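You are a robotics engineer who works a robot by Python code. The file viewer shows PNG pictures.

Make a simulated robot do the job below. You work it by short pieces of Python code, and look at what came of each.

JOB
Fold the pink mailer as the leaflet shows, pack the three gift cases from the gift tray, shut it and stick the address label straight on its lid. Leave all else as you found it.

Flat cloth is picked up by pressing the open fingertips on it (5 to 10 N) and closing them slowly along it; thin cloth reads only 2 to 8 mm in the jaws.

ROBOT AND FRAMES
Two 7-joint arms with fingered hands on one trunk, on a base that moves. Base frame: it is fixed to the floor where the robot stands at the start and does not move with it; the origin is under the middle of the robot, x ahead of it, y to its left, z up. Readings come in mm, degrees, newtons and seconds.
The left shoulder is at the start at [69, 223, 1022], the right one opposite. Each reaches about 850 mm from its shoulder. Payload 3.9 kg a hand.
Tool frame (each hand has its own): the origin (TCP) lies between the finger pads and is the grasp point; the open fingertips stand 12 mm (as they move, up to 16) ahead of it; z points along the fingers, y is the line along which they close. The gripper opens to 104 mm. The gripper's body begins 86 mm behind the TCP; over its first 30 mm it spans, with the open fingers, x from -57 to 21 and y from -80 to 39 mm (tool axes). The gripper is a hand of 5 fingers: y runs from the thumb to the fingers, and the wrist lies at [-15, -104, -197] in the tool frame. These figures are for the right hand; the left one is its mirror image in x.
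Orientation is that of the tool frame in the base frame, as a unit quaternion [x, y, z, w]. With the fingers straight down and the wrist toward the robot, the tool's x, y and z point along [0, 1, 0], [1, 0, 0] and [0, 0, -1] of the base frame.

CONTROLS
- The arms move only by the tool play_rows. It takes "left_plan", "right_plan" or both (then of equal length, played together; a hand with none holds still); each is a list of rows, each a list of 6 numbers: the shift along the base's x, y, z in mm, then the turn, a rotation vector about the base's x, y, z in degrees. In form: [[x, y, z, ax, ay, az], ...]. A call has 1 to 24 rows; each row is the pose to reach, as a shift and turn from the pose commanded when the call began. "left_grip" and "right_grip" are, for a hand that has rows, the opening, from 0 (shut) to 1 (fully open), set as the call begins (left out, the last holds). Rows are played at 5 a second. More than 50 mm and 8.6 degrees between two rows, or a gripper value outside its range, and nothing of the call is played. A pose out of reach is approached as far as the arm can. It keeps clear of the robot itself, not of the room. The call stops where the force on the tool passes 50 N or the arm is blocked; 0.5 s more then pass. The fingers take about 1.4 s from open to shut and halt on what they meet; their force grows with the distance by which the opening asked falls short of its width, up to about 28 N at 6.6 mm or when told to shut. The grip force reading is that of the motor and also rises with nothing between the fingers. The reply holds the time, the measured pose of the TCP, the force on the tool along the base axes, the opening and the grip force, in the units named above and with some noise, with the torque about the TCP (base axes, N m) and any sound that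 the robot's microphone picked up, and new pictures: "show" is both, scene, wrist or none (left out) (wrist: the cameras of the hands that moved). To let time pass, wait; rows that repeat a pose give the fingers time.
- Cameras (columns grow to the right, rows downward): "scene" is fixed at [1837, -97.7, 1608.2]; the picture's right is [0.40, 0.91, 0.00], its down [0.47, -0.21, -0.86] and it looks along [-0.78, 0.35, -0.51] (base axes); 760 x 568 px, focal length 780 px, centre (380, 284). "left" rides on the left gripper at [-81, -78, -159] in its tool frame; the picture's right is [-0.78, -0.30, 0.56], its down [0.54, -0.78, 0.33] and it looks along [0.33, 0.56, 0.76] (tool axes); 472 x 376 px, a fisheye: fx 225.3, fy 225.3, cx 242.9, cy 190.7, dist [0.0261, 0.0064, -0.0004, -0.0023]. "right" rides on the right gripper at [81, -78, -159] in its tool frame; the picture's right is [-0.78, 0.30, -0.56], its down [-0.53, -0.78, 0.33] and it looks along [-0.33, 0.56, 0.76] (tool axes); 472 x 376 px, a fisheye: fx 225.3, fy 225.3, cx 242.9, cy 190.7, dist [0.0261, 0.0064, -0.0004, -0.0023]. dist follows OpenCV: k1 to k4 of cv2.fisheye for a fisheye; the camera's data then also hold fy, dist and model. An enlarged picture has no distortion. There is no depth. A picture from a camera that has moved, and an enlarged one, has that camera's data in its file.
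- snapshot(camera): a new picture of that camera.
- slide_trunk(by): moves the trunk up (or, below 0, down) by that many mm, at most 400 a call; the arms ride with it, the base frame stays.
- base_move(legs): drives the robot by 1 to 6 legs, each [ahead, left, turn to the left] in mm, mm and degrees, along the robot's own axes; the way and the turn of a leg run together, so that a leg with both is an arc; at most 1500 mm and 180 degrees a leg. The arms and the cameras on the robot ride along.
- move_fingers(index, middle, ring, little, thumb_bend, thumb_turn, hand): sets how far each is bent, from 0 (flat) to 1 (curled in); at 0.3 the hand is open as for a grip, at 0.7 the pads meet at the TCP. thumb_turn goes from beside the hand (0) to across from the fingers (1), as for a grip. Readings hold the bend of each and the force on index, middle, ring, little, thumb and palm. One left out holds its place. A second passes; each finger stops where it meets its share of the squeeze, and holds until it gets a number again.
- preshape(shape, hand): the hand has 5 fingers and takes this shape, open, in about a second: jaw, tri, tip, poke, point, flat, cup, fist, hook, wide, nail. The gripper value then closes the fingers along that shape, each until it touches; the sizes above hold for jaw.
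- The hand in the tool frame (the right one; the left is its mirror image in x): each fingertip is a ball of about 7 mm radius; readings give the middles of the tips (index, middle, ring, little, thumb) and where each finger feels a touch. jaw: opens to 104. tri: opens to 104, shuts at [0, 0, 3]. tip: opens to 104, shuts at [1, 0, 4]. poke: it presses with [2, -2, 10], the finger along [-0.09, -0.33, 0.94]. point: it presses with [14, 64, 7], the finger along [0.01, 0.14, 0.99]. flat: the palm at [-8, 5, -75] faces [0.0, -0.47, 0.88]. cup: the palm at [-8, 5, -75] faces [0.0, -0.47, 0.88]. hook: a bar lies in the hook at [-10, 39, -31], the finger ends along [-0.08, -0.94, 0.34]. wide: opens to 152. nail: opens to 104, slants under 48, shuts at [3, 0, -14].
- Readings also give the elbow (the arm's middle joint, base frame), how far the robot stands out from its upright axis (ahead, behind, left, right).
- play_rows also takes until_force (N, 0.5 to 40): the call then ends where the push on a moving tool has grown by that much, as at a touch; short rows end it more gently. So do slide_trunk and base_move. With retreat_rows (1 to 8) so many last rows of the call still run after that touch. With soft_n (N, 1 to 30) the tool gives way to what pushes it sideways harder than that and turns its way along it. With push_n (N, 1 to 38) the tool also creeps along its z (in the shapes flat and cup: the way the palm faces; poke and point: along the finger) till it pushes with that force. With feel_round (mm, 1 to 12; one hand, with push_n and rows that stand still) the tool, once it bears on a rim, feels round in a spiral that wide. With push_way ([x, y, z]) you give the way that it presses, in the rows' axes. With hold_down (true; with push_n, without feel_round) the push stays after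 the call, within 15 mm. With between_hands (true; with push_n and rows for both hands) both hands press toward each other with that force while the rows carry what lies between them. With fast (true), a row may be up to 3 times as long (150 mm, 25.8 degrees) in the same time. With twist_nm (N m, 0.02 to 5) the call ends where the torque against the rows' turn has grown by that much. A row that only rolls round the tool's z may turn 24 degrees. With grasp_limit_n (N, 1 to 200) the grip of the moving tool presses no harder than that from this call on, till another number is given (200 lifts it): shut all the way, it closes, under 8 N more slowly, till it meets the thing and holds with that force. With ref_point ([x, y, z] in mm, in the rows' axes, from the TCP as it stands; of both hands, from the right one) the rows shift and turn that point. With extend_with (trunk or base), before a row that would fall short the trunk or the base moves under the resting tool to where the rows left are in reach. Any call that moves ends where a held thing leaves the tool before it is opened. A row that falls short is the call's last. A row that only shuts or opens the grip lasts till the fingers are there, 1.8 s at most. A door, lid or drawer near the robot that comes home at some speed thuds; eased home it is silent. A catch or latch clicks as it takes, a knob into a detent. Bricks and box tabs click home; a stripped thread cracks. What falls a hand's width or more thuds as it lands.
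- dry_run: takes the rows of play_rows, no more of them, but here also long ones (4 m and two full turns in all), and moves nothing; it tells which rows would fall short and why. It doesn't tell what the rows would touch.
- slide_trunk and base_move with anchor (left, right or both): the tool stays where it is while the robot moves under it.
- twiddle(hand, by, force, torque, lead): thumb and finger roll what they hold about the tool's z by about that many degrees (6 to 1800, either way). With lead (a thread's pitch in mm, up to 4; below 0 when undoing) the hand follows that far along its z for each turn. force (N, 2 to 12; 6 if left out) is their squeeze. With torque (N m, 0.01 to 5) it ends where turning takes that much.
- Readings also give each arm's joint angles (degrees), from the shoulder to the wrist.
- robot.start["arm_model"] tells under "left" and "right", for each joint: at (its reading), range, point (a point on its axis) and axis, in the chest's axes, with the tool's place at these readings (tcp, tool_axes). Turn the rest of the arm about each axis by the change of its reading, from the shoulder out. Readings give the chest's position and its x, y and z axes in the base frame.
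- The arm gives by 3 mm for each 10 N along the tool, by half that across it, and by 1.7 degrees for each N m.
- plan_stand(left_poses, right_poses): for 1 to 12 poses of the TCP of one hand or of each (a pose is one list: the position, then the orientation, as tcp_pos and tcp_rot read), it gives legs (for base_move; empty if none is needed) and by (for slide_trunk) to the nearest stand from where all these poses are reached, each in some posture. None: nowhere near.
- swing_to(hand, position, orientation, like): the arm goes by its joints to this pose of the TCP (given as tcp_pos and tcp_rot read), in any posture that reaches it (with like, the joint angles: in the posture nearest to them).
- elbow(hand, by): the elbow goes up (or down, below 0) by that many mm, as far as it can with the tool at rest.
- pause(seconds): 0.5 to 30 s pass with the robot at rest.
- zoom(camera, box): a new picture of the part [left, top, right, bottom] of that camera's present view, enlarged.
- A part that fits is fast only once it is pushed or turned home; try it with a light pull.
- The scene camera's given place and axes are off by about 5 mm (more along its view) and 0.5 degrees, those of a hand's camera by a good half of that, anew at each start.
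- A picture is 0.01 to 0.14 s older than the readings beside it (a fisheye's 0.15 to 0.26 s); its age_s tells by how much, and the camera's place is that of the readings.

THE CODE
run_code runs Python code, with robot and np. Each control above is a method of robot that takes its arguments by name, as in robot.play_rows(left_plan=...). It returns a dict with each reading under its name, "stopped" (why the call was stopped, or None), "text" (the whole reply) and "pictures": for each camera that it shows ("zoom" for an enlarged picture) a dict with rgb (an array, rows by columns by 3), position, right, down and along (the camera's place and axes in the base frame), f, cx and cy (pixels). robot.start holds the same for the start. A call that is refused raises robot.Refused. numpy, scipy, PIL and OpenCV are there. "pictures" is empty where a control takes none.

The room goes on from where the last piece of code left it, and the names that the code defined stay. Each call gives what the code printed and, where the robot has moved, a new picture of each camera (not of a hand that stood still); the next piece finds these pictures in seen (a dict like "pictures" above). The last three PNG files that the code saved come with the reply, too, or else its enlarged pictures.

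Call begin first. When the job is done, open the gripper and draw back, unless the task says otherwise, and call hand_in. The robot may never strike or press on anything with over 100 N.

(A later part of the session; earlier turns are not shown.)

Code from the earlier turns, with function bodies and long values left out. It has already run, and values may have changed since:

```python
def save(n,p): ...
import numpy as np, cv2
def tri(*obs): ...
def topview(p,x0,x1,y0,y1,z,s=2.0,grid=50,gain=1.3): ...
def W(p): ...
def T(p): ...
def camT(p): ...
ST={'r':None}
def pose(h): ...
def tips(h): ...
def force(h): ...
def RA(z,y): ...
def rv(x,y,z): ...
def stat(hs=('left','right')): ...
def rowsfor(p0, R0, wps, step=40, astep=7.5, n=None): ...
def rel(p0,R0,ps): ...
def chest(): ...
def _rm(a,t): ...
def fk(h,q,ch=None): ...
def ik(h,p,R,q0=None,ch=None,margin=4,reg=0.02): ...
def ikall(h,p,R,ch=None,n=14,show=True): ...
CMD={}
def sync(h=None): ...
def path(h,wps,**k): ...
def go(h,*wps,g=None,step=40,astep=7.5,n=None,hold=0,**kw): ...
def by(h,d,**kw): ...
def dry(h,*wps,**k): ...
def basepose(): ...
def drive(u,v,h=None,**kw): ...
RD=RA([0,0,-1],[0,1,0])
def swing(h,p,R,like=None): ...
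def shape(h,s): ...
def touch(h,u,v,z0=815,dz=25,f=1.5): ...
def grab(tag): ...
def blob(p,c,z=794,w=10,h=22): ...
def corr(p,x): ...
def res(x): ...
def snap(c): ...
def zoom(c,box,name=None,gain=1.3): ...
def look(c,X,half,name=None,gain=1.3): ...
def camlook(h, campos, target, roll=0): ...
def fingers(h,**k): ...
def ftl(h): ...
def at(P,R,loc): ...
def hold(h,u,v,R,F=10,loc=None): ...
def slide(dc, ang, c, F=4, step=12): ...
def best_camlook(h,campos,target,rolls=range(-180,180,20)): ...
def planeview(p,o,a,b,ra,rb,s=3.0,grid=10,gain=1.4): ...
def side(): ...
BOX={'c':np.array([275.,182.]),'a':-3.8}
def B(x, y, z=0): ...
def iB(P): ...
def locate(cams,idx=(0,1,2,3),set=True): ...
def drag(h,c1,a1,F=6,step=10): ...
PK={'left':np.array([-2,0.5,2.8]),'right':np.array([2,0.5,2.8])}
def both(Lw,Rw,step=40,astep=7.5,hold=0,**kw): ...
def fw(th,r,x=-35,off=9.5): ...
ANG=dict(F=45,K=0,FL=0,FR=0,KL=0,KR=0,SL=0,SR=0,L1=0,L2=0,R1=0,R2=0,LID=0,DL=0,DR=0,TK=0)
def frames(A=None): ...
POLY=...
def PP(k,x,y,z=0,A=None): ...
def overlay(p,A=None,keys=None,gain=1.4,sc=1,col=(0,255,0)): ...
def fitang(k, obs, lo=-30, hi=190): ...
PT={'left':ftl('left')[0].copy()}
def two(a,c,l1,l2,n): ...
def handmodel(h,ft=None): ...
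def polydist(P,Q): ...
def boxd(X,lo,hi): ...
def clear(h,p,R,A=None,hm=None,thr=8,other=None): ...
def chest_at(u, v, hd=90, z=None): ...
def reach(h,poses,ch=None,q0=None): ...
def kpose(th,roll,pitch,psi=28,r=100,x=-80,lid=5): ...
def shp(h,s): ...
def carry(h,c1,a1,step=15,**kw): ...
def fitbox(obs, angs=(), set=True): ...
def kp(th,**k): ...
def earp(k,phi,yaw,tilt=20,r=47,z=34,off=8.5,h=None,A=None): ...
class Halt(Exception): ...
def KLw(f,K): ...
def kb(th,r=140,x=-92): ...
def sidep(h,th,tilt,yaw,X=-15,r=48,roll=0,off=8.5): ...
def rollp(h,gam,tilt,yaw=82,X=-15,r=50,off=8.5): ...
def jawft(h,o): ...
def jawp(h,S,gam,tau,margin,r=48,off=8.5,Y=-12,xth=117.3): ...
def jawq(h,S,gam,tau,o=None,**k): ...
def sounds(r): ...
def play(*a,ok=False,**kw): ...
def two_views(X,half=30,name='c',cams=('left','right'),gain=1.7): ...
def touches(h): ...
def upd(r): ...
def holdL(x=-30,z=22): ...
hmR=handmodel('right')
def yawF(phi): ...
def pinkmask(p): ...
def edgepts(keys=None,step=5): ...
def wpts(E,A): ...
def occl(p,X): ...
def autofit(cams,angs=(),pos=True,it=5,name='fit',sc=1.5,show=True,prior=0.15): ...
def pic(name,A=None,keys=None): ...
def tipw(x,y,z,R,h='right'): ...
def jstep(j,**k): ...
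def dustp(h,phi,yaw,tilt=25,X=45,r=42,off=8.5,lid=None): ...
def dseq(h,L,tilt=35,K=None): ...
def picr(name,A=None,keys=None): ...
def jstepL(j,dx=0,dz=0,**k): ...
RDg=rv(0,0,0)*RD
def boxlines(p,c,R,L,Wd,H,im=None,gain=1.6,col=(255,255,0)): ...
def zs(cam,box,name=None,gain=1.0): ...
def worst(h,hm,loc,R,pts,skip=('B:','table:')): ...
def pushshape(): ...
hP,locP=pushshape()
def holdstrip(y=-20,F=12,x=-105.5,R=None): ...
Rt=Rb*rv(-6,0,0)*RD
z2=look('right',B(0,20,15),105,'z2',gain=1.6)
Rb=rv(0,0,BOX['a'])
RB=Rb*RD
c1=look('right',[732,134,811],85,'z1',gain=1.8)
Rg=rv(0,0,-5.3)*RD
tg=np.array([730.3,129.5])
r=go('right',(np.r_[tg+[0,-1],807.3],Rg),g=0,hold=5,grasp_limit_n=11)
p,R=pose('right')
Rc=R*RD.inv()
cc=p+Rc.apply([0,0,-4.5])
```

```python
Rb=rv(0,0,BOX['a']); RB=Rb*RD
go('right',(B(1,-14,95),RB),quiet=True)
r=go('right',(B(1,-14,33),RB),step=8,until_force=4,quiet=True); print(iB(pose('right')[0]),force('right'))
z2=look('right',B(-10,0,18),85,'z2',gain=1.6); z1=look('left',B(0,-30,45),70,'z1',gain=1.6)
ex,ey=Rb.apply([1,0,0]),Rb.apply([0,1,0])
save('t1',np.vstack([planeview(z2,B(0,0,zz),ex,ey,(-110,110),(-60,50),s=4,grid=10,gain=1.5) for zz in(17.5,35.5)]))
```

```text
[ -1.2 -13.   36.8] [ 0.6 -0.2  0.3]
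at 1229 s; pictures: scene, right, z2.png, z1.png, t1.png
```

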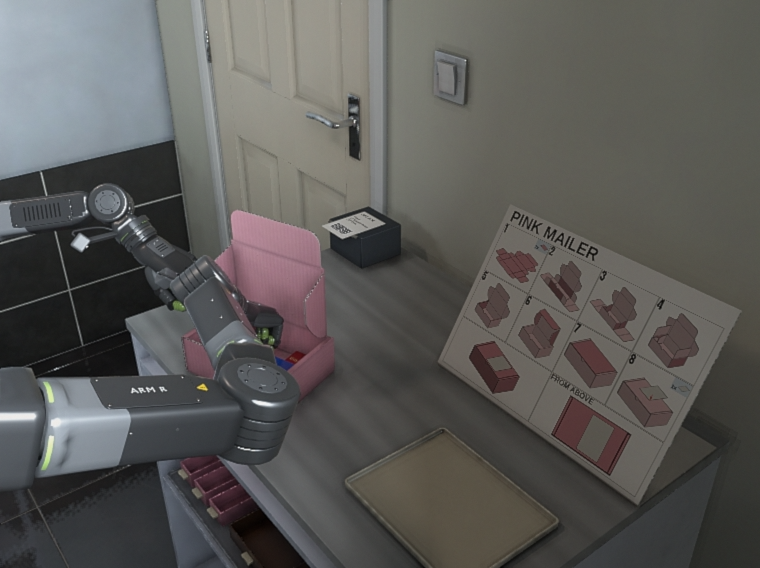

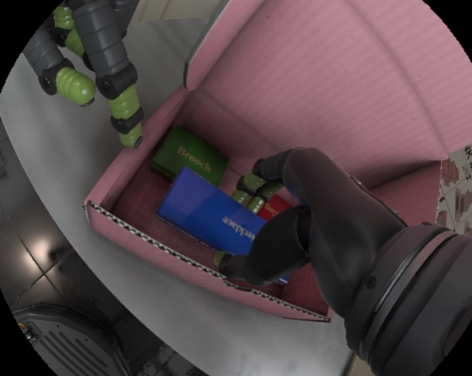

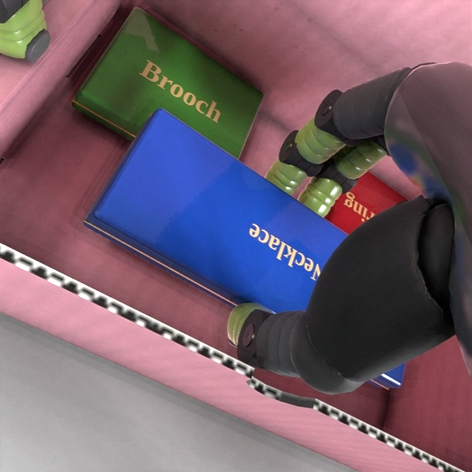

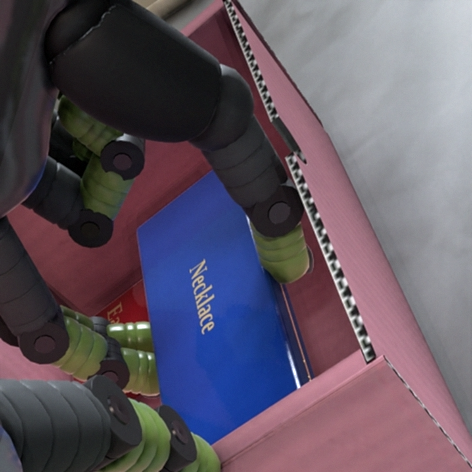

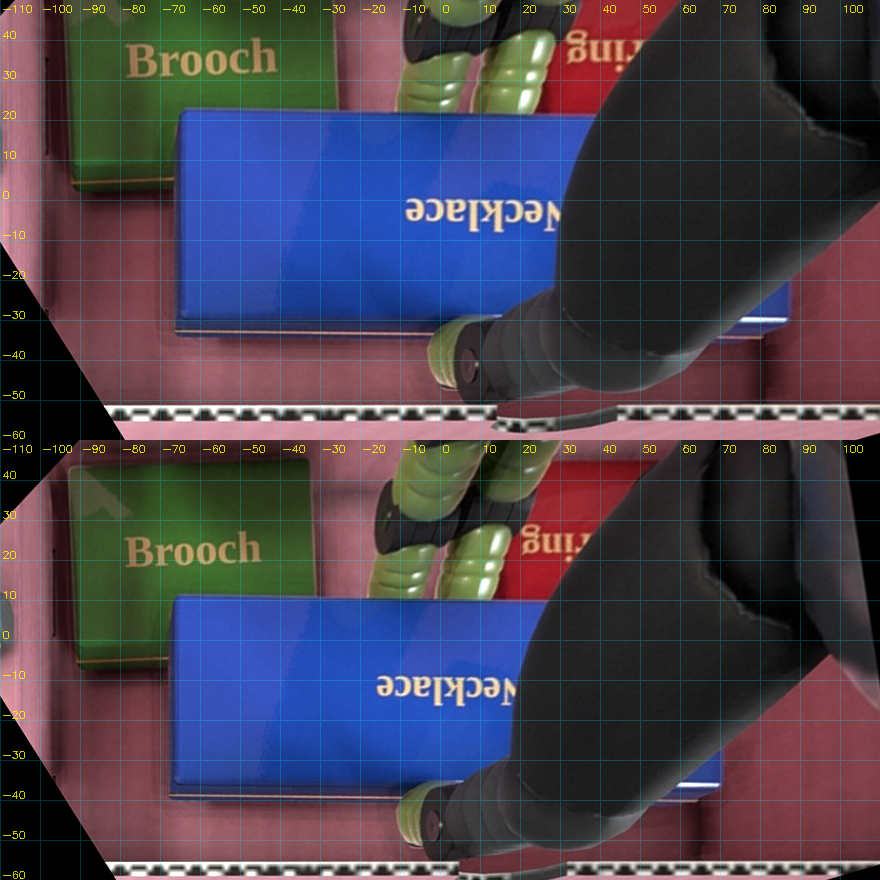

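```python
Rt=Rb*rv(-3,0,0)*RD
r=go('right',(B(1,-18,33),Rt),step=2,until_force=4,quiet=True); print(force('right'),r['right_finger forces'])
r=go('right',(B(1,-18,12.5),Rt),step=2,until_force=2.8,quiet=True); print(iB(pose('right')[0]),force('right'),r['right_finger forces'])
z2=look('right',B(-10,0,18),85,'z2',gain=1.6); z1=look('left',B(0,-30,45),70,'z1',gain=1.6)
```

```text
[-0.5 -0.5 -0.4] [5.6, 4.9, 0.1, 0.1, 10.3, 0.0]
STOPPED: stopped in row 8 (right hand): the force on the tool changed by as much as was asked; the commanded pose now lies on the row's line, as far along as the tool got
R p [308.6 107.3 817.2] z [0.02, -0.05, -1.0] y [-0.33, 0.94, -0.05] F [ 0.3  0.9 -0.9] open 43.3 ff [5.5, 4.9, 0.0, 0.0, 11.7, 0.1] q [71, 6, -85, 83, 39, -72, 61]
   right joints allow a turn about the tool's z of: [80.0, -100.0] | stopped in row 8 (right hand): the force on the tool changed by as much as was asked; the commanded pose now lies on the row's line, as far along as the tool got
[  0.2 -18.1  25.7] [ 0.3  0.9 -0.9] [5.5, 4.9, 0.0, 0.0, 11.7, 0.1]
at 1232 s; pictures: scene, right, z2.png, z1.png
```

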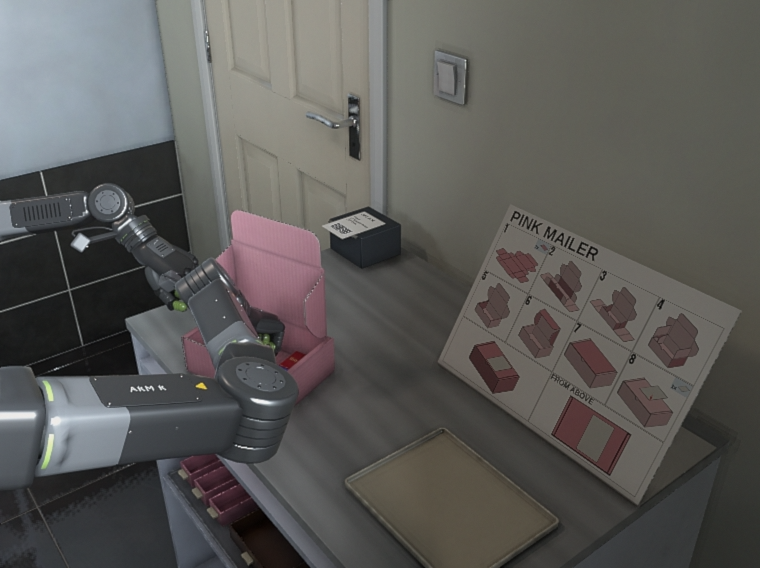

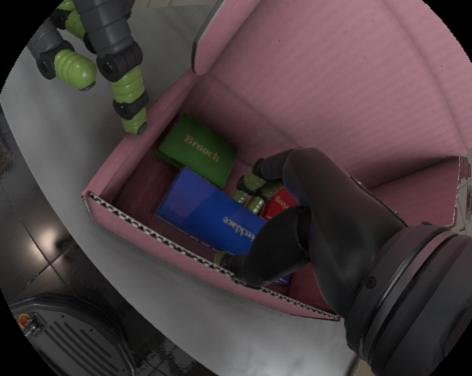

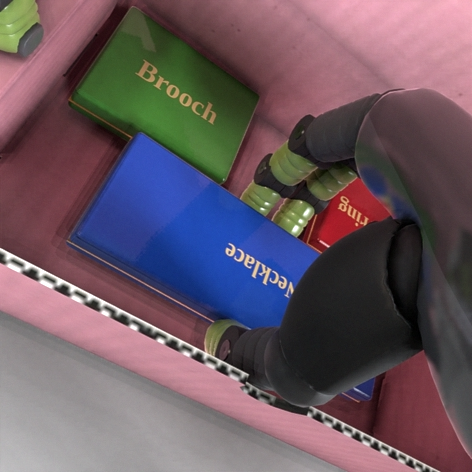

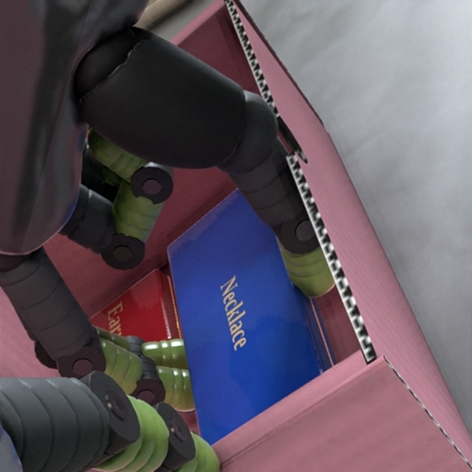

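```python
Rt=Rb*rv(-5,0,0)*RD
r=go('right',(B(1,-17,16),Rt),step=2,until_force=4.5,quiet=True); print(iB(pose('right')[0]),force('right'),r['right_finger forces'],r['right_touch'])
if iB(pose('right')[0])[2]<20:
    p,R=CMD['right']
    go('right',(p+Rb.apply([0,3,0]),R),g=52/104,hold=3,quiet=True); print(force('right'),ST['r']['right_finger forces'])
    p,R=CMD['right']
    go('right',(p+Rb.apply([0,2,22]),R),(p+Rb.apply([0,8,50]),R),(B(5,-25,105),RB),(B(50,-90,135),RB),step=12,quiet=True)
z2=look('right',B(0,10,15),105,'z2',gain=1.6)
save('t1',planeview(z2,B(0,0,17.5),ex,ey,(-110,110),(-70,70),s=4,grid=10,gain=1.5))
```

```text
[  1.2 -16.3  16.5] [0.8 0.8 1. ] [5.4, 5.1, 0.0, 0.0, 10.8, 0.0] [[8.2, 24.2, 2.3], [-8.9, 23.9, 2.8], None, None, [-0.2, -24.5, 3.1]]
[-0.2 -0.9  0.9] [0.6, 0.0, 0.0, 0.0, 0.1, 0.0]
at 1239 s; pictures: scene, right, z2.png, t1.png
```

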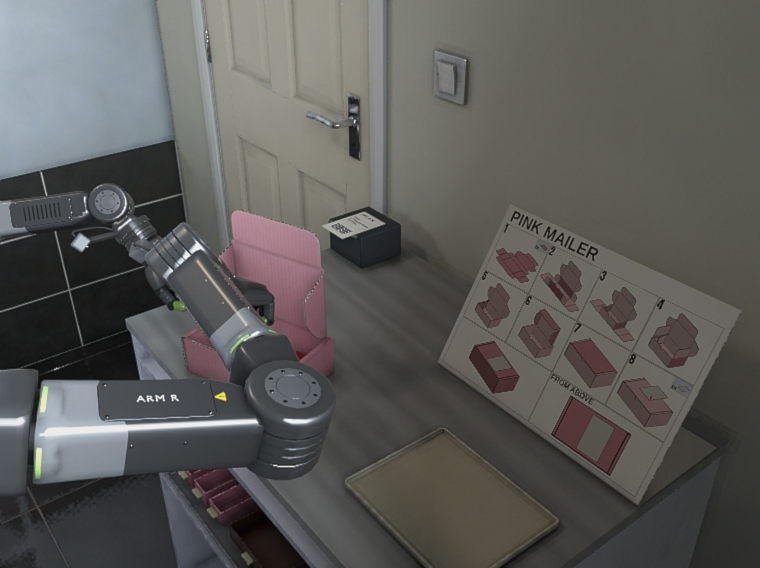

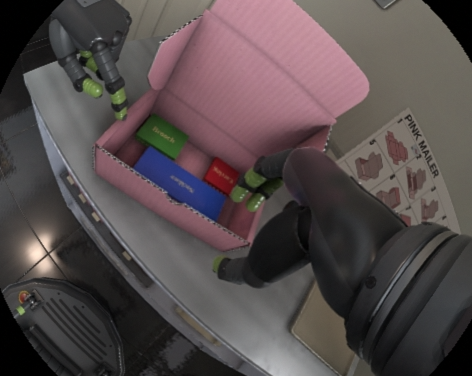

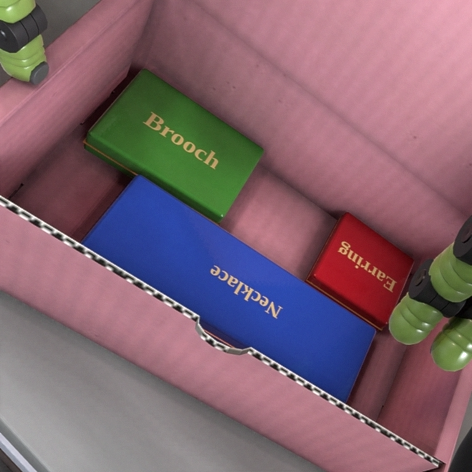

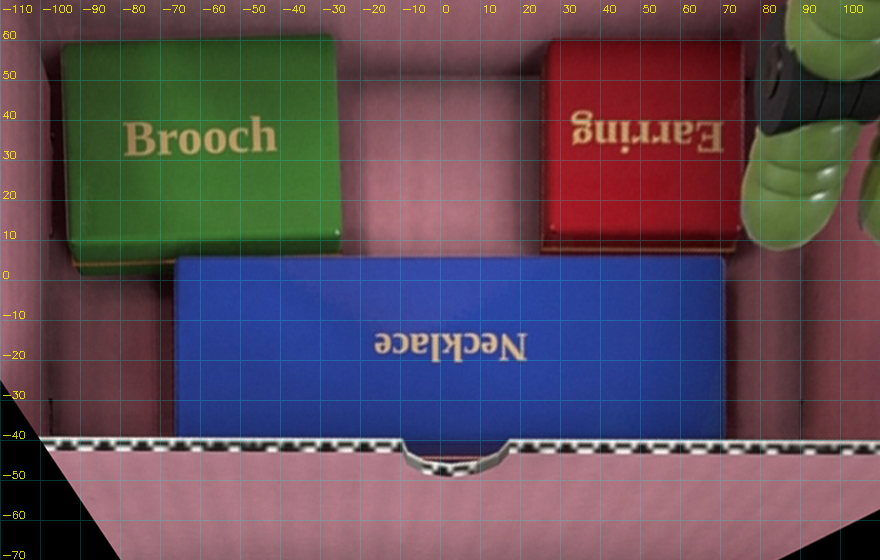

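```python
import inspect
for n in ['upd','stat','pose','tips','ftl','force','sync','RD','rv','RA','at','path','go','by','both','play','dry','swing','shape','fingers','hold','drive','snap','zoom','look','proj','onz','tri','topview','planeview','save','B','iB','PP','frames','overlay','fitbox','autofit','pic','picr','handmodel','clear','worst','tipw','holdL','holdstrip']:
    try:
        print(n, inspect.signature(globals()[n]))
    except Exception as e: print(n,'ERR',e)
print(BOX, ANG, PT, PK)
print(POLY)
print(stat())
```

```text
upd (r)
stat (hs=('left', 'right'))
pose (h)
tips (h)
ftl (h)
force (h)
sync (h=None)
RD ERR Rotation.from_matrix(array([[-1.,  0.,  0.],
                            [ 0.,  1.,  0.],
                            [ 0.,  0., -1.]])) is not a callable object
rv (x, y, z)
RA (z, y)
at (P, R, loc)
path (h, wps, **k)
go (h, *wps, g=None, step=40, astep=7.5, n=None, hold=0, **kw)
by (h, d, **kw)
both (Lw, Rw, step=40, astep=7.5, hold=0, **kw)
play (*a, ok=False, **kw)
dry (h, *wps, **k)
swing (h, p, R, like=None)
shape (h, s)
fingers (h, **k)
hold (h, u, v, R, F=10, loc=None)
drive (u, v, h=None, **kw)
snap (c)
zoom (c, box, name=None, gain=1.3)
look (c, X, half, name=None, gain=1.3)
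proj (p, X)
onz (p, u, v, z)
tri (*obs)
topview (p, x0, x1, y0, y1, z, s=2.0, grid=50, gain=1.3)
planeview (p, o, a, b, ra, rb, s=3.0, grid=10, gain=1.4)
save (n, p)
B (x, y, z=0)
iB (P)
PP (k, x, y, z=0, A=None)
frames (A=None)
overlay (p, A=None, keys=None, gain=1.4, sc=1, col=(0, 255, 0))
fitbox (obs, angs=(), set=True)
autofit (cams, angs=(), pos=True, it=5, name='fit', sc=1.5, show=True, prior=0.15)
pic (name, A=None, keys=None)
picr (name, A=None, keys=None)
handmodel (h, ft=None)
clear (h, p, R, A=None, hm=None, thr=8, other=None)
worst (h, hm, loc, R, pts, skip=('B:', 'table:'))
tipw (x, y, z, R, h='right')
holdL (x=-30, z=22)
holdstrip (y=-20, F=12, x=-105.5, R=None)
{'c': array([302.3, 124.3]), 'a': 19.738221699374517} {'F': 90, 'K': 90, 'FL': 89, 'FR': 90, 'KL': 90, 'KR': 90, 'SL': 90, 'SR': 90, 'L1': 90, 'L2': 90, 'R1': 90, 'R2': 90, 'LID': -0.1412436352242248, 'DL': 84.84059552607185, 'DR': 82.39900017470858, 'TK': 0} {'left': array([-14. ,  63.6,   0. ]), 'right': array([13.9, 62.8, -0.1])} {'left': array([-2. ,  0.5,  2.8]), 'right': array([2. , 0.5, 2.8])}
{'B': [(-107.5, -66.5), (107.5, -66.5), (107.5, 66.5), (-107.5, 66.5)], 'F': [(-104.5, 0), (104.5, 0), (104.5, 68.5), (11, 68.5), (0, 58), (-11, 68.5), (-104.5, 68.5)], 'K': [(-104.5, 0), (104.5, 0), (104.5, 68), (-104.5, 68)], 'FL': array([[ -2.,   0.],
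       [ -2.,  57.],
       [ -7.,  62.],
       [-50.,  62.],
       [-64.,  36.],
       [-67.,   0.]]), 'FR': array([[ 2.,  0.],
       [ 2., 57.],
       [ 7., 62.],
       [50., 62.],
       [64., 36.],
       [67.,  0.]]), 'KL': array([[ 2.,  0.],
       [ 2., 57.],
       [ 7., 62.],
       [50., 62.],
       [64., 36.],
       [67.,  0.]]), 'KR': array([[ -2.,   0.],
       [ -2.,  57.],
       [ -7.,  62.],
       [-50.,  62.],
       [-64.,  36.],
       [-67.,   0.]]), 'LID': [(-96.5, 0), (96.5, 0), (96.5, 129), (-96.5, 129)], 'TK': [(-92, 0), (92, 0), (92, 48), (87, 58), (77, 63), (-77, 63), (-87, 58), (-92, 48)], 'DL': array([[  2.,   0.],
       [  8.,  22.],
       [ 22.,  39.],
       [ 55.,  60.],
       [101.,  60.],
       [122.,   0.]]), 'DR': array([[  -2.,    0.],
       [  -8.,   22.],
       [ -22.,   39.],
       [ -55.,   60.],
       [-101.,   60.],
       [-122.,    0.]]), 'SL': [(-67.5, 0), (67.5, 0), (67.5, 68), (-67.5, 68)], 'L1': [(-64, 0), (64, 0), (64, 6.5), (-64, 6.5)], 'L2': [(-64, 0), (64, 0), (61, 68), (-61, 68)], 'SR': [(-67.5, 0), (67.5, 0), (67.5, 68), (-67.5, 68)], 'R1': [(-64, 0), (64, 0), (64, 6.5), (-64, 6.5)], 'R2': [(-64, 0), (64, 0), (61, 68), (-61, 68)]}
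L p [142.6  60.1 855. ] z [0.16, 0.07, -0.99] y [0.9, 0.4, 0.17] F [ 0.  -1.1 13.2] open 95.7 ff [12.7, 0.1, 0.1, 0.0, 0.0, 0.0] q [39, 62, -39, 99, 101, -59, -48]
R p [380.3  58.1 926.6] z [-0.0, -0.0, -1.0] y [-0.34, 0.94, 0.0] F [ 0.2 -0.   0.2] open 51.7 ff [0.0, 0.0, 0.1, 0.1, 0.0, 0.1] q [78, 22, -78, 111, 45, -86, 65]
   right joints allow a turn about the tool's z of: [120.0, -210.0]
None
at 1239 s; pictures: none, as the robot has not moved
```

```python
pic('s1')
picr('s2')
import dis
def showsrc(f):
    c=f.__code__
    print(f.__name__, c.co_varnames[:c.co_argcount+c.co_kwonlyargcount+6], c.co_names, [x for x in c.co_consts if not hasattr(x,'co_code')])
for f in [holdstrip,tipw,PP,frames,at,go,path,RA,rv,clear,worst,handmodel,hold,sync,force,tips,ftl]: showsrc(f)
print(RD.as_matrix(), Rb.as_matrix() if hasattr(Rb,'as_matrix') else Rb, ex, ey)
print(CMD)
```

```text
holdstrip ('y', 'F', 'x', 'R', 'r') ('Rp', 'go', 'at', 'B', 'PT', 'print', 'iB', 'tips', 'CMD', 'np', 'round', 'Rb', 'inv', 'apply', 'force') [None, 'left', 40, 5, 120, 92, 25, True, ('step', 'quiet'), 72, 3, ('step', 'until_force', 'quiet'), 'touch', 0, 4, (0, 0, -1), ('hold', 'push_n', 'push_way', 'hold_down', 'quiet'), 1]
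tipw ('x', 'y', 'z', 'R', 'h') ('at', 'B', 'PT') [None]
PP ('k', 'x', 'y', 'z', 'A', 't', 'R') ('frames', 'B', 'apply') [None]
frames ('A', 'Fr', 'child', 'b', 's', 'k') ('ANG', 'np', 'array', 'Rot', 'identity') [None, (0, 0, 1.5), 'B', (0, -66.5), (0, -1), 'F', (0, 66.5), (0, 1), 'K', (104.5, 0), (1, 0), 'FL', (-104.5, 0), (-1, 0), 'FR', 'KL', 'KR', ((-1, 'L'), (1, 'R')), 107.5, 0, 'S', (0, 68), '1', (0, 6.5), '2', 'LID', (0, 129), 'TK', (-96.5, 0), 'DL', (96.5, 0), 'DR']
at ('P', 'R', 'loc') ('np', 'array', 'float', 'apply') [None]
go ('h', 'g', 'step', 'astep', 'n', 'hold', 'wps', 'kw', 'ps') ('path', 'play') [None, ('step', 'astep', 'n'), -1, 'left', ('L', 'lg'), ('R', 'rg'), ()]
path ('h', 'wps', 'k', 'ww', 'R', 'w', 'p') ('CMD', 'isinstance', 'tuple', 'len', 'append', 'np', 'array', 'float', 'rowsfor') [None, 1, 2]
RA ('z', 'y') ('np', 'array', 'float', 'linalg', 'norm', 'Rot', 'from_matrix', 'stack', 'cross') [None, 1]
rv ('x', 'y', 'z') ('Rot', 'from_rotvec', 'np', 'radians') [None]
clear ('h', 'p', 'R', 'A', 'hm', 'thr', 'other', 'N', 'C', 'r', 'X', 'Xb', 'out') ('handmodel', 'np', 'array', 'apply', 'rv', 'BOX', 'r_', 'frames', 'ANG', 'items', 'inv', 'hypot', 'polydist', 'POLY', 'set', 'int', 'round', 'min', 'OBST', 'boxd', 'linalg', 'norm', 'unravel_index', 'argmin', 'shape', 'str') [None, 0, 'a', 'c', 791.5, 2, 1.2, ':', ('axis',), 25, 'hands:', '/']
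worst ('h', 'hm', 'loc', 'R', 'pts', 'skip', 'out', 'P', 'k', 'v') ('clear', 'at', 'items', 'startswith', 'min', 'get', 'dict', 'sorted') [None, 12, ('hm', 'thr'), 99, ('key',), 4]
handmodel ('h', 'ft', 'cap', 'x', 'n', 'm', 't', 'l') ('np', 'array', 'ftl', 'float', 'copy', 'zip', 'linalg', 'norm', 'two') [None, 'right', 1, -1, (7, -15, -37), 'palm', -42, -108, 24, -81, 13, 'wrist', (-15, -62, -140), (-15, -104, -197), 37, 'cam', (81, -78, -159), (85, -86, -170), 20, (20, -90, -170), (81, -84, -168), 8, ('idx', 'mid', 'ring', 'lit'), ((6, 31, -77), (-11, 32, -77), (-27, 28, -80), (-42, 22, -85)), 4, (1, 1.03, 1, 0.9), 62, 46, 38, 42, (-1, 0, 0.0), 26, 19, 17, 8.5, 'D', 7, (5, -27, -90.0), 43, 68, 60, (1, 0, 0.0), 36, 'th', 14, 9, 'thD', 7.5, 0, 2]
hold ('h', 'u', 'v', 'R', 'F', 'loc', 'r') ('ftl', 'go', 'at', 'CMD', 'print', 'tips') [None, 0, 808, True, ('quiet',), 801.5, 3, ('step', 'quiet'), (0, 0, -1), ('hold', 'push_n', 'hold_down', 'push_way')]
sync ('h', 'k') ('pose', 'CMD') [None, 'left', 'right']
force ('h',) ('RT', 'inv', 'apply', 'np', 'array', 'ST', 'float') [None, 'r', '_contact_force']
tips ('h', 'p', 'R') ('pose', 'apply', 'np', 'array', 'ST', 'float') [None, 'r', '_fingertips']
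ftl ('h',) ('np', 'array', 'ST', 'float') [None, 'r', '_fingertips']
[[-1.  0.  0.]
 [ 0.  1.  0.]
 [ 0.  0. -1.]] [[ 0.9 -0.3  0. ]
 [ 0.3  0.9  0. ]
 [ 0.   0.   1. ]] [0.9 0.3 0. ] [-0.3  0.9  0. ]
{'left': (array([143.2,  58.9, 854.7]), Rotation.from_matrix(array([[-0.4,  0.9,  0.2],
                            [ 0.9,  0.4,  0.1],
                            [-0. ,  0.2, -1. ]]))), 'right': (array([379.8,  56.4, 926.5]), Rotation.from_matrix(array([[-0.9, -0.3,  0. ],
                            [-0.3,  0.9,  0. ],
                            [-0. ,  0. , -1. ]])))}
at 1239 s; pictures: s1.png, s2.png
```

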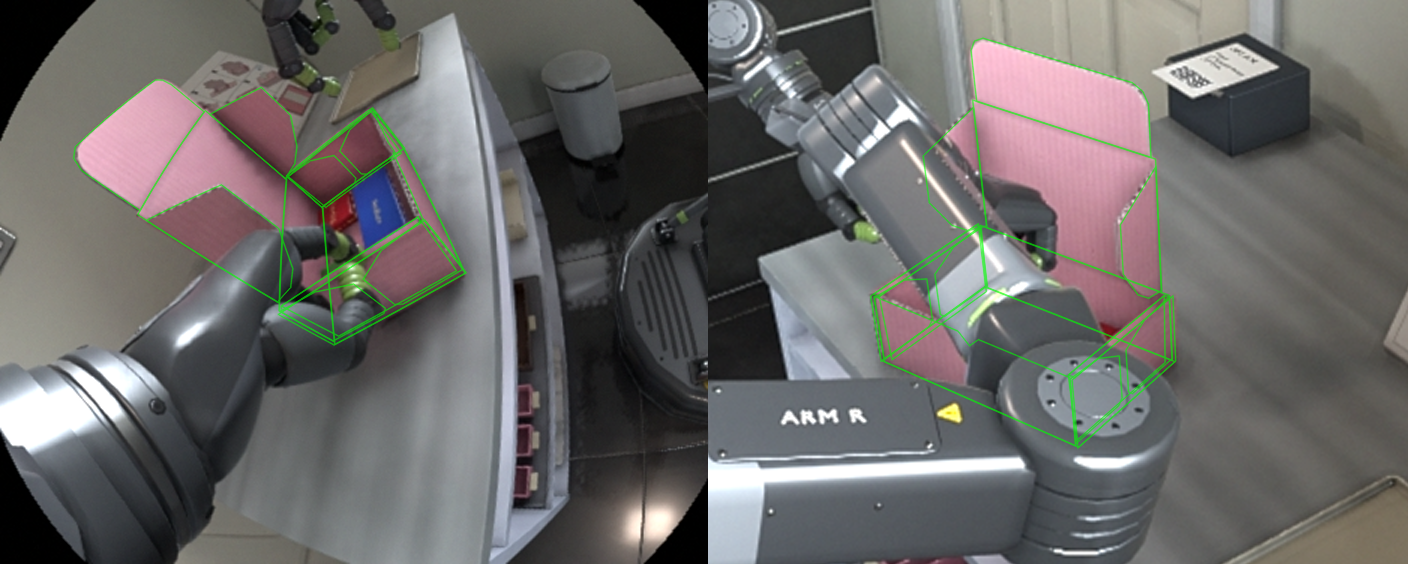

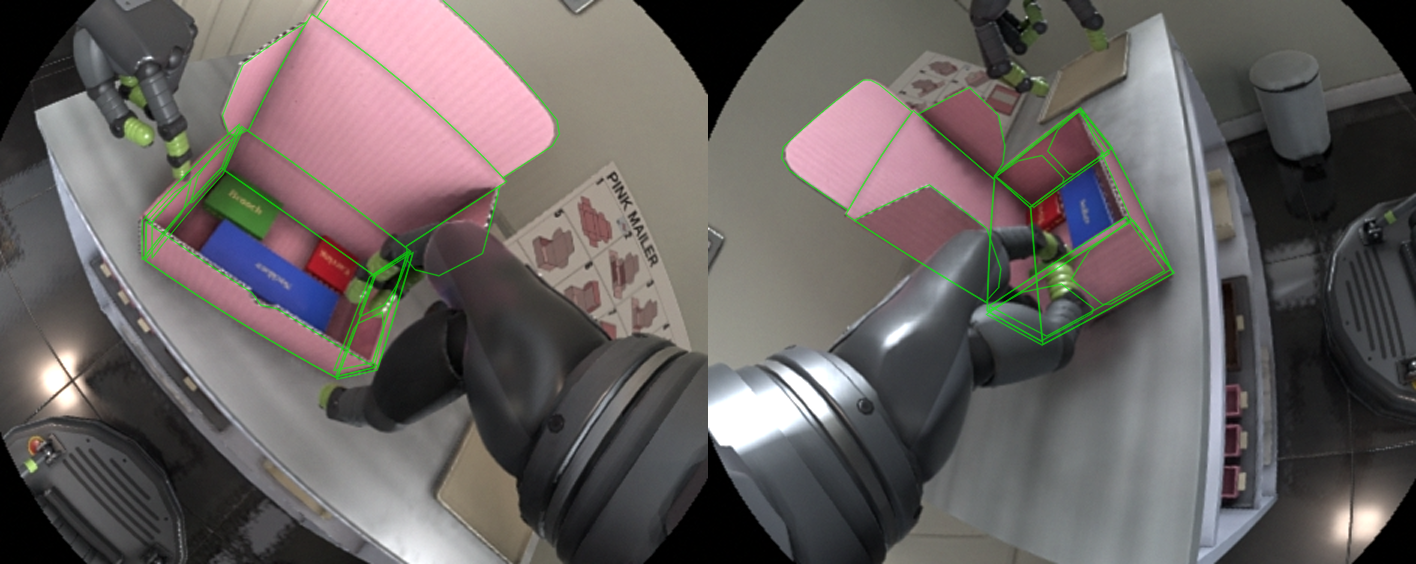

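```python
from scipy.optimize import brentq
Rb=rv(0,0,BOX['a']); ex=Rb.apply([1,0,0]); ey=Rb.apply([0,1,0])
def Rt(t,yaw=0): return rv(0,0,BOX['a']+yaw)*rv(t,0,0)*RD
print(Rt(30).apply([0,0,1]))
def link(al,ph):
    a=np.radians(al); b=np.radians(al-ph)
    Lt=np.array([66.5-129*np.cos(a),69.5+129*np.sin(a)]); d=np.array([-np.cos(b),np.sin(b)]); n=np.array([-np.cos(b-np.pi/2),np.sin(b-np.pi/2)])
    return Lt,d,n
def anv(ph):
    f=lambda al:(np.array([-68,70.])-link(al,ph)[0])@link(al,ph)[2]-1.5
    return brentq(f,-3,30)
def cpt(al,ph,r,off=8.5):
    Lt,d,n=link(al,ph); return Lt+r*d-off*n
for ph in (0,20,40,60,70,80,85,90,94):
    try:
        al=anv(ph); Lt,d,n=link(al,ph); print(ph,round(al,1),'r_anvil',round((np.array([-68,70.])-Lt)@d,1),cpt(al,ph,48))
    except Exception as e: print(ph,e)
print(iB(PP('TK',0,50,-8.5,dict(ANG,LID=90-20,TK=80))),cpt(20,80,50))
X0=-35
seq=[(90,0,50,0),(75,0,50,0),(60,0,50,0),(45,0,50,0),(30,0,50,5),(15,0,50,10),(1,0,50,15),(1.5,20,50,25),(3,40,49,35),(5.5,60,48,45),(11,80,46,52),(17,90,45,55),(27,98,44,55),(31,106,43,55),(22,106,42,55)]
hmLn=handmodel('left')
for al,ph,r,t in seq:
    c=cpt(al,ph,r); R=Rt(t); p=at(B(X0,c[0],c[1]),R,PT['right'])
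    A=dict(ANG,LID=90-al,TK=ph,DL=88,DR=88)
    print((al,ph,r,t),c.round(1),clear('right',p,R,A=A,hm=hmR,thr=10,other=(hmLn,)+tuple(pose('left'))), reach('right',p,R) if False else '')
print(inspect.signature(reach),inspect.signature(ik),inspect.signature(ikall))
print(iB(tips('left')[0]))
```

```text
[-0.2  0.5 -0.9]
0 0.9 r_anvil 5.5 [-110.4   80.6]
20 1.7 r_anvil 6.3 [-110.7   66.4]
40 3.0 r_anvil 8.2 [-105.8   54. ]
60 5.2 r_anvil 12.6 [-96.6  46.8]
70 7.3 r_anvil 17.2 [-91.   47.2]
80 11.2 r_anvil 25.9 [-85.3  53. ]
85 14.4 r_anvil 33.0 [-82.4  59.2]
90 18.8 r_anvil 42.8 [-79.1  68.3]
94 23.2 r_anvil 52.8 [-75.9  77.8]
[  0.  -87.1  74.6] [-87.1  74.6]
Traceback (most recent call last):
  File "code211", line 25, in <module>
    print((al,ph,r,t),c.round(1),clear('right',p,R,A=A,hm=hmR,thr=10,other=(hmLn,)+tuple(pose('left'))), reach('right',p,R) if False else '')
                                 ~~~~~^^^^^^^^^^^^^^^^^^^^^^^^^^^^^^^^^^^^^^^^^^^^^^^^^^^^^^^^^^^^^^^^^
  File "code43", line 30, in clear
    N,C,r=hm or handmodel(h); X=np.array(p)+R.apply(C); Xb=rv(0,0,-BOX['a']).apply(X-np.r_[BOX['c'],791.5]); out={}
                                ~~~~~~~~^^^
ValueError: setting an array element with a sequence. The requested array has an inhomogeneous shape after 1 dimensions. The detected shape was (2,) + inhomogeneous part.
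at 1239 s; pictures: none, as the robot has not moved
```

```python
seq=[(90,0,50,0),(75,0,50,0),(60,0,50,0),(45,0,50,0),(30,0,50,5),(15,0,50,10),(1,0,50,15),(1.7,20,50,25),(3,40,49,35),(5.5,60,48,45),(12,80,46,52),(20,90,45,55),(28,98,44,55),(31,106,43,55),(22,106,42,55)]
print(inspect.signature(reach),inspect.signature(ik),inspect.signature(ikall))
print(iB(tips('left')[0]))
for al,ph,r,t in seq:
    c=cpt(al,ph,r); R=Rt(t); p,_=at(B(X0,c[0],c[1]),R,PT['right'])
    A=dict(ANG,LID=90-al,TK=ph,DL=88,DR=88)
    print((al,ph,r,t),c.round(1),clear('right',p,R,A=A,hm=hmR,thr=10,other=(hmLn,)+tuple(pose('left'))), reach('right',p,R))
```

```text
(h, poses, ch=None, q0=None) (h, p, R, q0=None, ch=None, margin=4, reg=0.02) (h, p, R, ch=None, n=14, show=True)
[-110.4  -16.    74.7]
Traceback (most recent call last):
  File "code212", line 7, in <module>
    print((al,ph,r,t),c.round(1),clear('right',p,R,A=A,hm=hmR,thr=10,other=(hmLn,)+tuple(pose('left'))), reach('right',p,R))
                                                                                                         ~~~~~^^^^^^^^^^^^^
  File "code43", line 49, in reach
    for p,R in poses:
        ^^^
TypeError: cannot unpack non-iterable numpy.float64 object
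at 1239 s; pictures: none, as the robot has not moved
```

```python
poses=[]
for al,ph,r,t in seq:
    c=cpt(al,ph,r); R=Rt(t); p,_=at(B(X0,c[0],c[1]),R,PT['right'])
    poses.append((p,R))
    A=dict(ANG,LID=90-al,TK=ph,DL=88,DR=88)
    print((al,ph,r,t),c.round(1),clear('right',p,R,A=A,hm=hmR,thr=10,other=(hmLn,)+tuple(pose('left'))))
print(reach('right',poses))
```

```text
(90, 0, 50, 0) [ 75.  248.5] {'TK:idx': 3, 'TK:idxD': -1}
(75, 0, 50, 0) [ 28.4 244.6] {'TK:idx': 6, 'TK:idxD': -1}
(60, 0, 50, 0) [-15.6 228.8] {'TK:idx': 10, 'TK:idxD': -1}
(45, 0, 50, 0) [-54.1 202.1] {'TK:idxD': -1}
(30, 0, 50, 5) [-84.3 166.4] {'TK:idxD': -1}
(15, 0, 50, 10) [-104.2  124. ] {'TK:idxD': 0}
(1, 0, 50, 15) [-112.3   81.1] {'TK:idxD': 0}
(1.7, 20, 50, 25) [-112.6   65.7] {'TK:idxD': 0}
(3, 40, 49, 35) [-106.6   53.6] {'TK:idxD': 0}
(5.5, 60, 48, 45) [-96.7  47.7] {'TK:idxD': 0}
(12, 80, 46, 52) [-84.8  56.9] {'TK:idxD': 0}
(20, 90, 45, 55) [-78.1  74.2] {'F:idxD': 4, 'TK:idxD': 0}
(28, 98, 44, 55) [-70.4  91.6] {'TK:idxD': 0}
(31, 106, 43, 55) [-63.4  96.6] {'TK:idxD': 0}
(22, 106, 42, 55) [-66.   76.9] {'F:idxD': -2, 'TK:idxD': 0}
   [92, 0, -71, 78, 54, -86, 54] 0.0 0.0 elbow [ 605.  -47. 1146.]
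   [90, 4, -71, 91, 54, -91, 61] 0.0 0.0 elbow [ 629.  -47. 1138.]
   [88, 7, -72, 102, 53, -95, 67] 0.0 0.0 elbow [ 647.  -48. 1125.]
   [85, 9, -74, 112, 51, -98, 73] 0.0 0.0 elbow [ 660.  -51. 1107.]
   [80, 12, -81, 122, 40, -98, 80] 0.0 0.0 elbow [ 675.  -58. 1078.]
   [75, 14, -89, 127, 26, -97, 86] 0.0 0.0 elbow [ 685.  -69. 1046.]
   [70, 15, -99, 127, 11, -94, 90] 0.0 0.0 elbow [ 692.  -81. 1017.]
   [66, 15, -108, 125, -7, -93, 96] 0.0 0.0 elbow [694. -92. 996.]
   [63, 14, -115, 119, -23, -92, 102] 0.0 0.0 elbow [ 690. -101.  978.]
   [61, 13, -120, 111, -36, -92, 108] 0.0 0.0 elbow [ 681. -108.  965.]
   [60, 11, -121, 105, -43, -92, 112] 0.0 0.0 elbow [ 673. -109.  962.]
   [61, 11, -121, 105, -45, -93, 112] 0.0 0.0 elbow [ 671. -105.  967.]
   [63, 11, -120, 107, -43, -92, 110] 0.0 0.0 elbow [673. -99. 976.]
   [64, 11, -119, 107, -42, -91, 110] 0.0 0.0 elbow [672. -97. 980.]
   [62, 11, -120, 104, -43, -91, 112] 0.0 0.0 elbow [ 669. -102.  971.]
[array([ 91.8,  -0.5, -71.4,  78.1,  54. , -86.5,  53.6]), array([ 90.4,   3.7, -71.4,  91.1,  53.9, -91.5,  60.5]), array([ 88.2,   6.9, -72.2, 102.4,  53.1, -95.3,  67.2]), array([ 85.1,   9.3, -74.3, 111.8,  50.8, -97.7,  73.2]), array([ 80.2,  12. , -80.6, 121.9,  40.1, -97.9,  80.4]), array([ 74.9,  13.8, -89.5, 127.1,  26. , -96.8,  85.9]), array([ 69.7,  14.9, -98.8, 127. ,  11. , -94. ,  90.3]), array([  66. ,   15.2, -107.8,  125. ,   -7.4,  -93. ,   95.6]), array([  62.9,   14.5, -114.9,  119.1,  -23.4,  -91.9,  101.6]), array([  60.5,   12.7, -119.8,  110.8,  -36.3,  -91.7,  107.9]), array([  60.1,   11.3, -121.4,  105.3,  -42.9,  -92.1,  111.5]), array([  61.2,   10.9, -121.1,  105. ,  -44.5,  -92.6,  111.7]), array([  63.1,   11.2, -119.6,  106.9,  -42.7,  -92.1,  110.2]), array([  63.9,   11.1, -118.8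,  106.7,  -41.7,  -91.3,  110.1]), array([  62. ,   10.6, -120.2,  103.7,  -43.4,  -91. ,  112.1])]
at 1239 s; pictures: none, as the robot has not moved
```

```python
go('right',(B(30,-90,200),Rt(0)),quiet=True)
shape('right','point')
R=Rt(0)
print(ftl('right'))
go('right',at(B(X0,-10,295),R,PT['right']),at(B(X0,86,295),R,PT['right']),quiet=True,until_force=6)
go('right',at(B(X0,86,249),R,PT['right']),step=15,until_force=4)
robot.pause(seconds=0.6)
print(iB(tips('right')[0]))
pic('s1'); picr('s2')
```

```text
[[ 14.   65.6  -0.9]
 [-10.   -7.7 -52.2]
 [-25.5 -10.6 -57.3]
 [-36.7 -12.1 -61.5]
 [ 17.3  33.6 -28.3]]
R p [ 275.5  139.6 1039.8] z [-0.0, -0.0, -1.0] y [-0.34, 0.94, 0.0] F [0.  0.6 0.9] open 0.0 ff [0.0, 0.0, 0.0, 0.1, 0.0, 0.1] q [95, 0, -76, 76, 58, -82, 54]
   right joints allow a turn about the tool's z of: [60.0, -90.0]
[-34.1  86.4 248.4]
at 1254 s; pictures: scene, right, left, s1.png, s2.png
```

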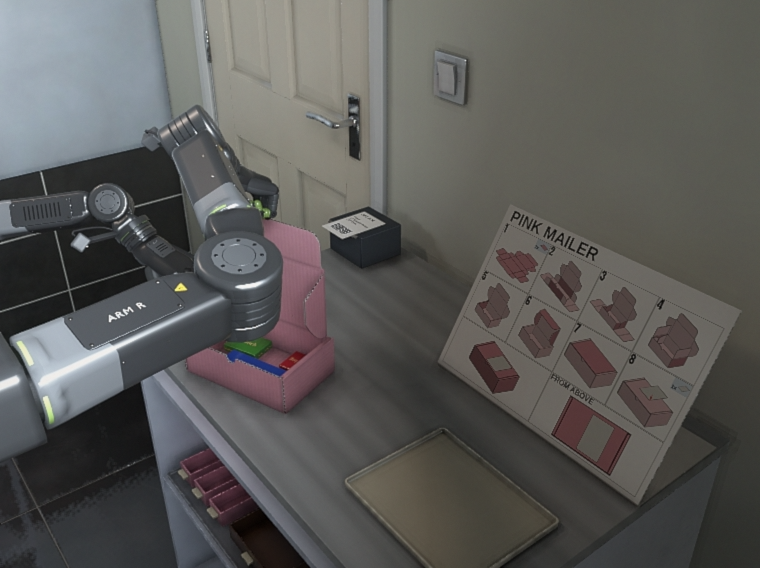

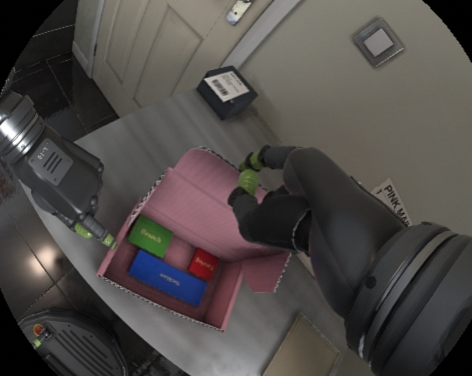

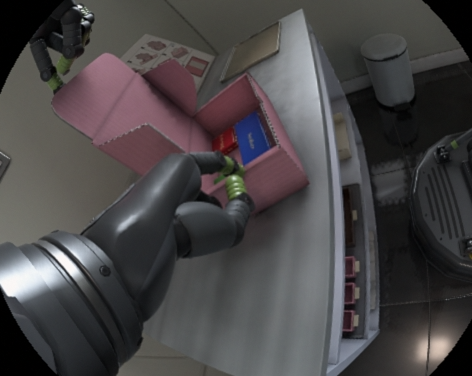

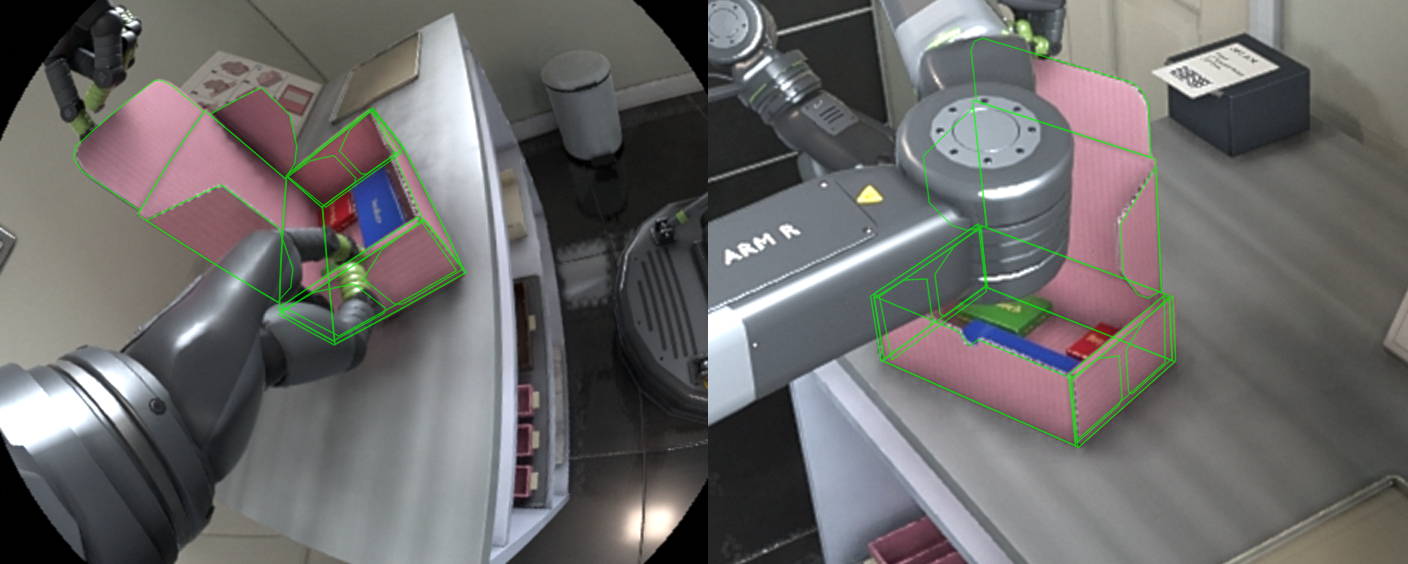

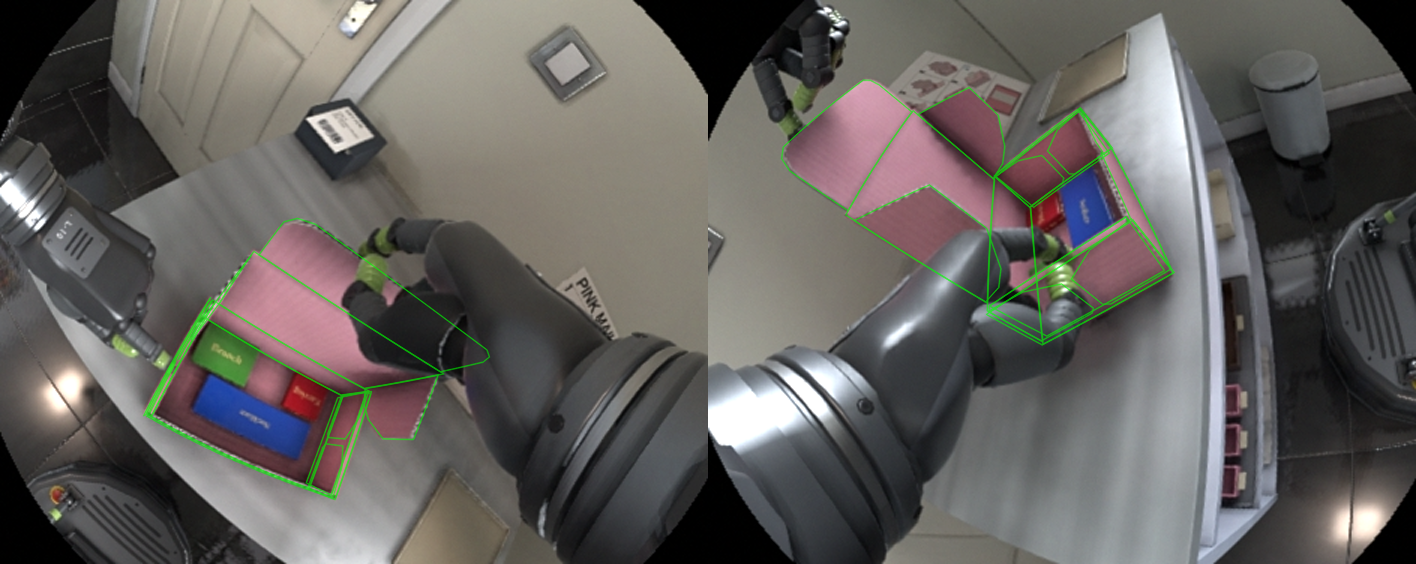

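```python
print(ftl('right'),ftl('left'))
hmR2=handmodel('right')
PTR=ftl('right')[0].copy()
def LP(al,ph,r,t,x=None,off=8.5):
    c=cpt(al,ph,r,off); R=Rt(t); return at(B(X0 if x is None else x,c[0],c[1]),R,PTR)
for al,ph,r,t in seq:
    p,R=LP(al,ph,r,t); A=dict(ANG,LID=90-al,TK=ph,DL=88,DR=88)
    print((al,ph,r,t),clear('right',p,R,A=A,hm=hmR2,thr=10))
def fb(h): return Rb.inv().apply(force(h)).round(1)
for al in (90,80,70,60,50):
    go('right',LP(al,0,50,0),step=8,until_force=5,quiet=True)
    print(al,fb('right'),fb('left'),iB(tips('right')[0]))
robot.pause(seconds=0.5)
pic('s1',dict(ANG,LID=40)); picr('s2',dict(ANG,LID=40))
```

```text
[[ 13.9  62.9   0. ]
 [ -9.8  -7.5 -57.9]
 [-25.2  -9.9 -62.9]
 [-36.7  -9.5 -67.5]
 [ 17.7  31.  -27.2]] [[-14.3  63.2  -1.1]
 [  9.8  -7.6 -58.2]
 [ 25.2 -10.6 -63.8]
 [ 36.6  -9.7 -66.5]
 [-17.3  30.8 -27.2]]
(90, 0, 50, 0) {'TK:idx': 3, 'TK:idxD': 0}
(75, 0, 50, 0) {'TK:idx': 7, 'TK:idxD': 0}
(60, 0, 50, 0) {'TK:idxD': 0}
(45, 0, 50, 0) {'TK:idxD': 0}
(30, 0, 50, 5) {'TK:idxD': 0}
(15, 0, 50, 10) {'TK:idxD': 0}
(1, 0, 50, 15) {'TK:idxD': 0}
(1.7, 20, 50, 25) {'TK:idxD': 0}
(3, 40, 49, 35) {'TK:idxD': 0}
(5.5, 60, 48, 45) {'TK:idxD': 0}
(12, 80, 46, 52) {'TK:idxD': 0}
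(20, 90, 45, 55) {'F:idxD': 4, 'TK:idxD': 0}
(28, 98, 44, 55) {'TK:idxD': 0}
(31, 106, 43, 55) {'TK:idxD': 0}
(22, 106, 42, 55) {'F:idxD': -1, 'TK:idxD': 0}
90 [-0.3  0.3  0.3] [-0.9 -0.8 11.2] [-34.   74.4 248. ]
80 [-0.3  0.1  0.2] [-1.4 -0.1 12.1] [-34.3  43.9 247.8]
70 [-0.   0.5  1.3] [ 0.1  1.2 12.2] [-34.8  14.5 240.3]
60 [-0.5  1.5  0.3] [-0.8  0.9 11.4] [-33.6 -13.8 228.7]
50 [0.7 1.6 0.2] [ 0.3 -1.6 12.3] [-33.7 -42.5 212.6]
at 1263 s; pictures: scene, right, left, s1.png, s2.png
```

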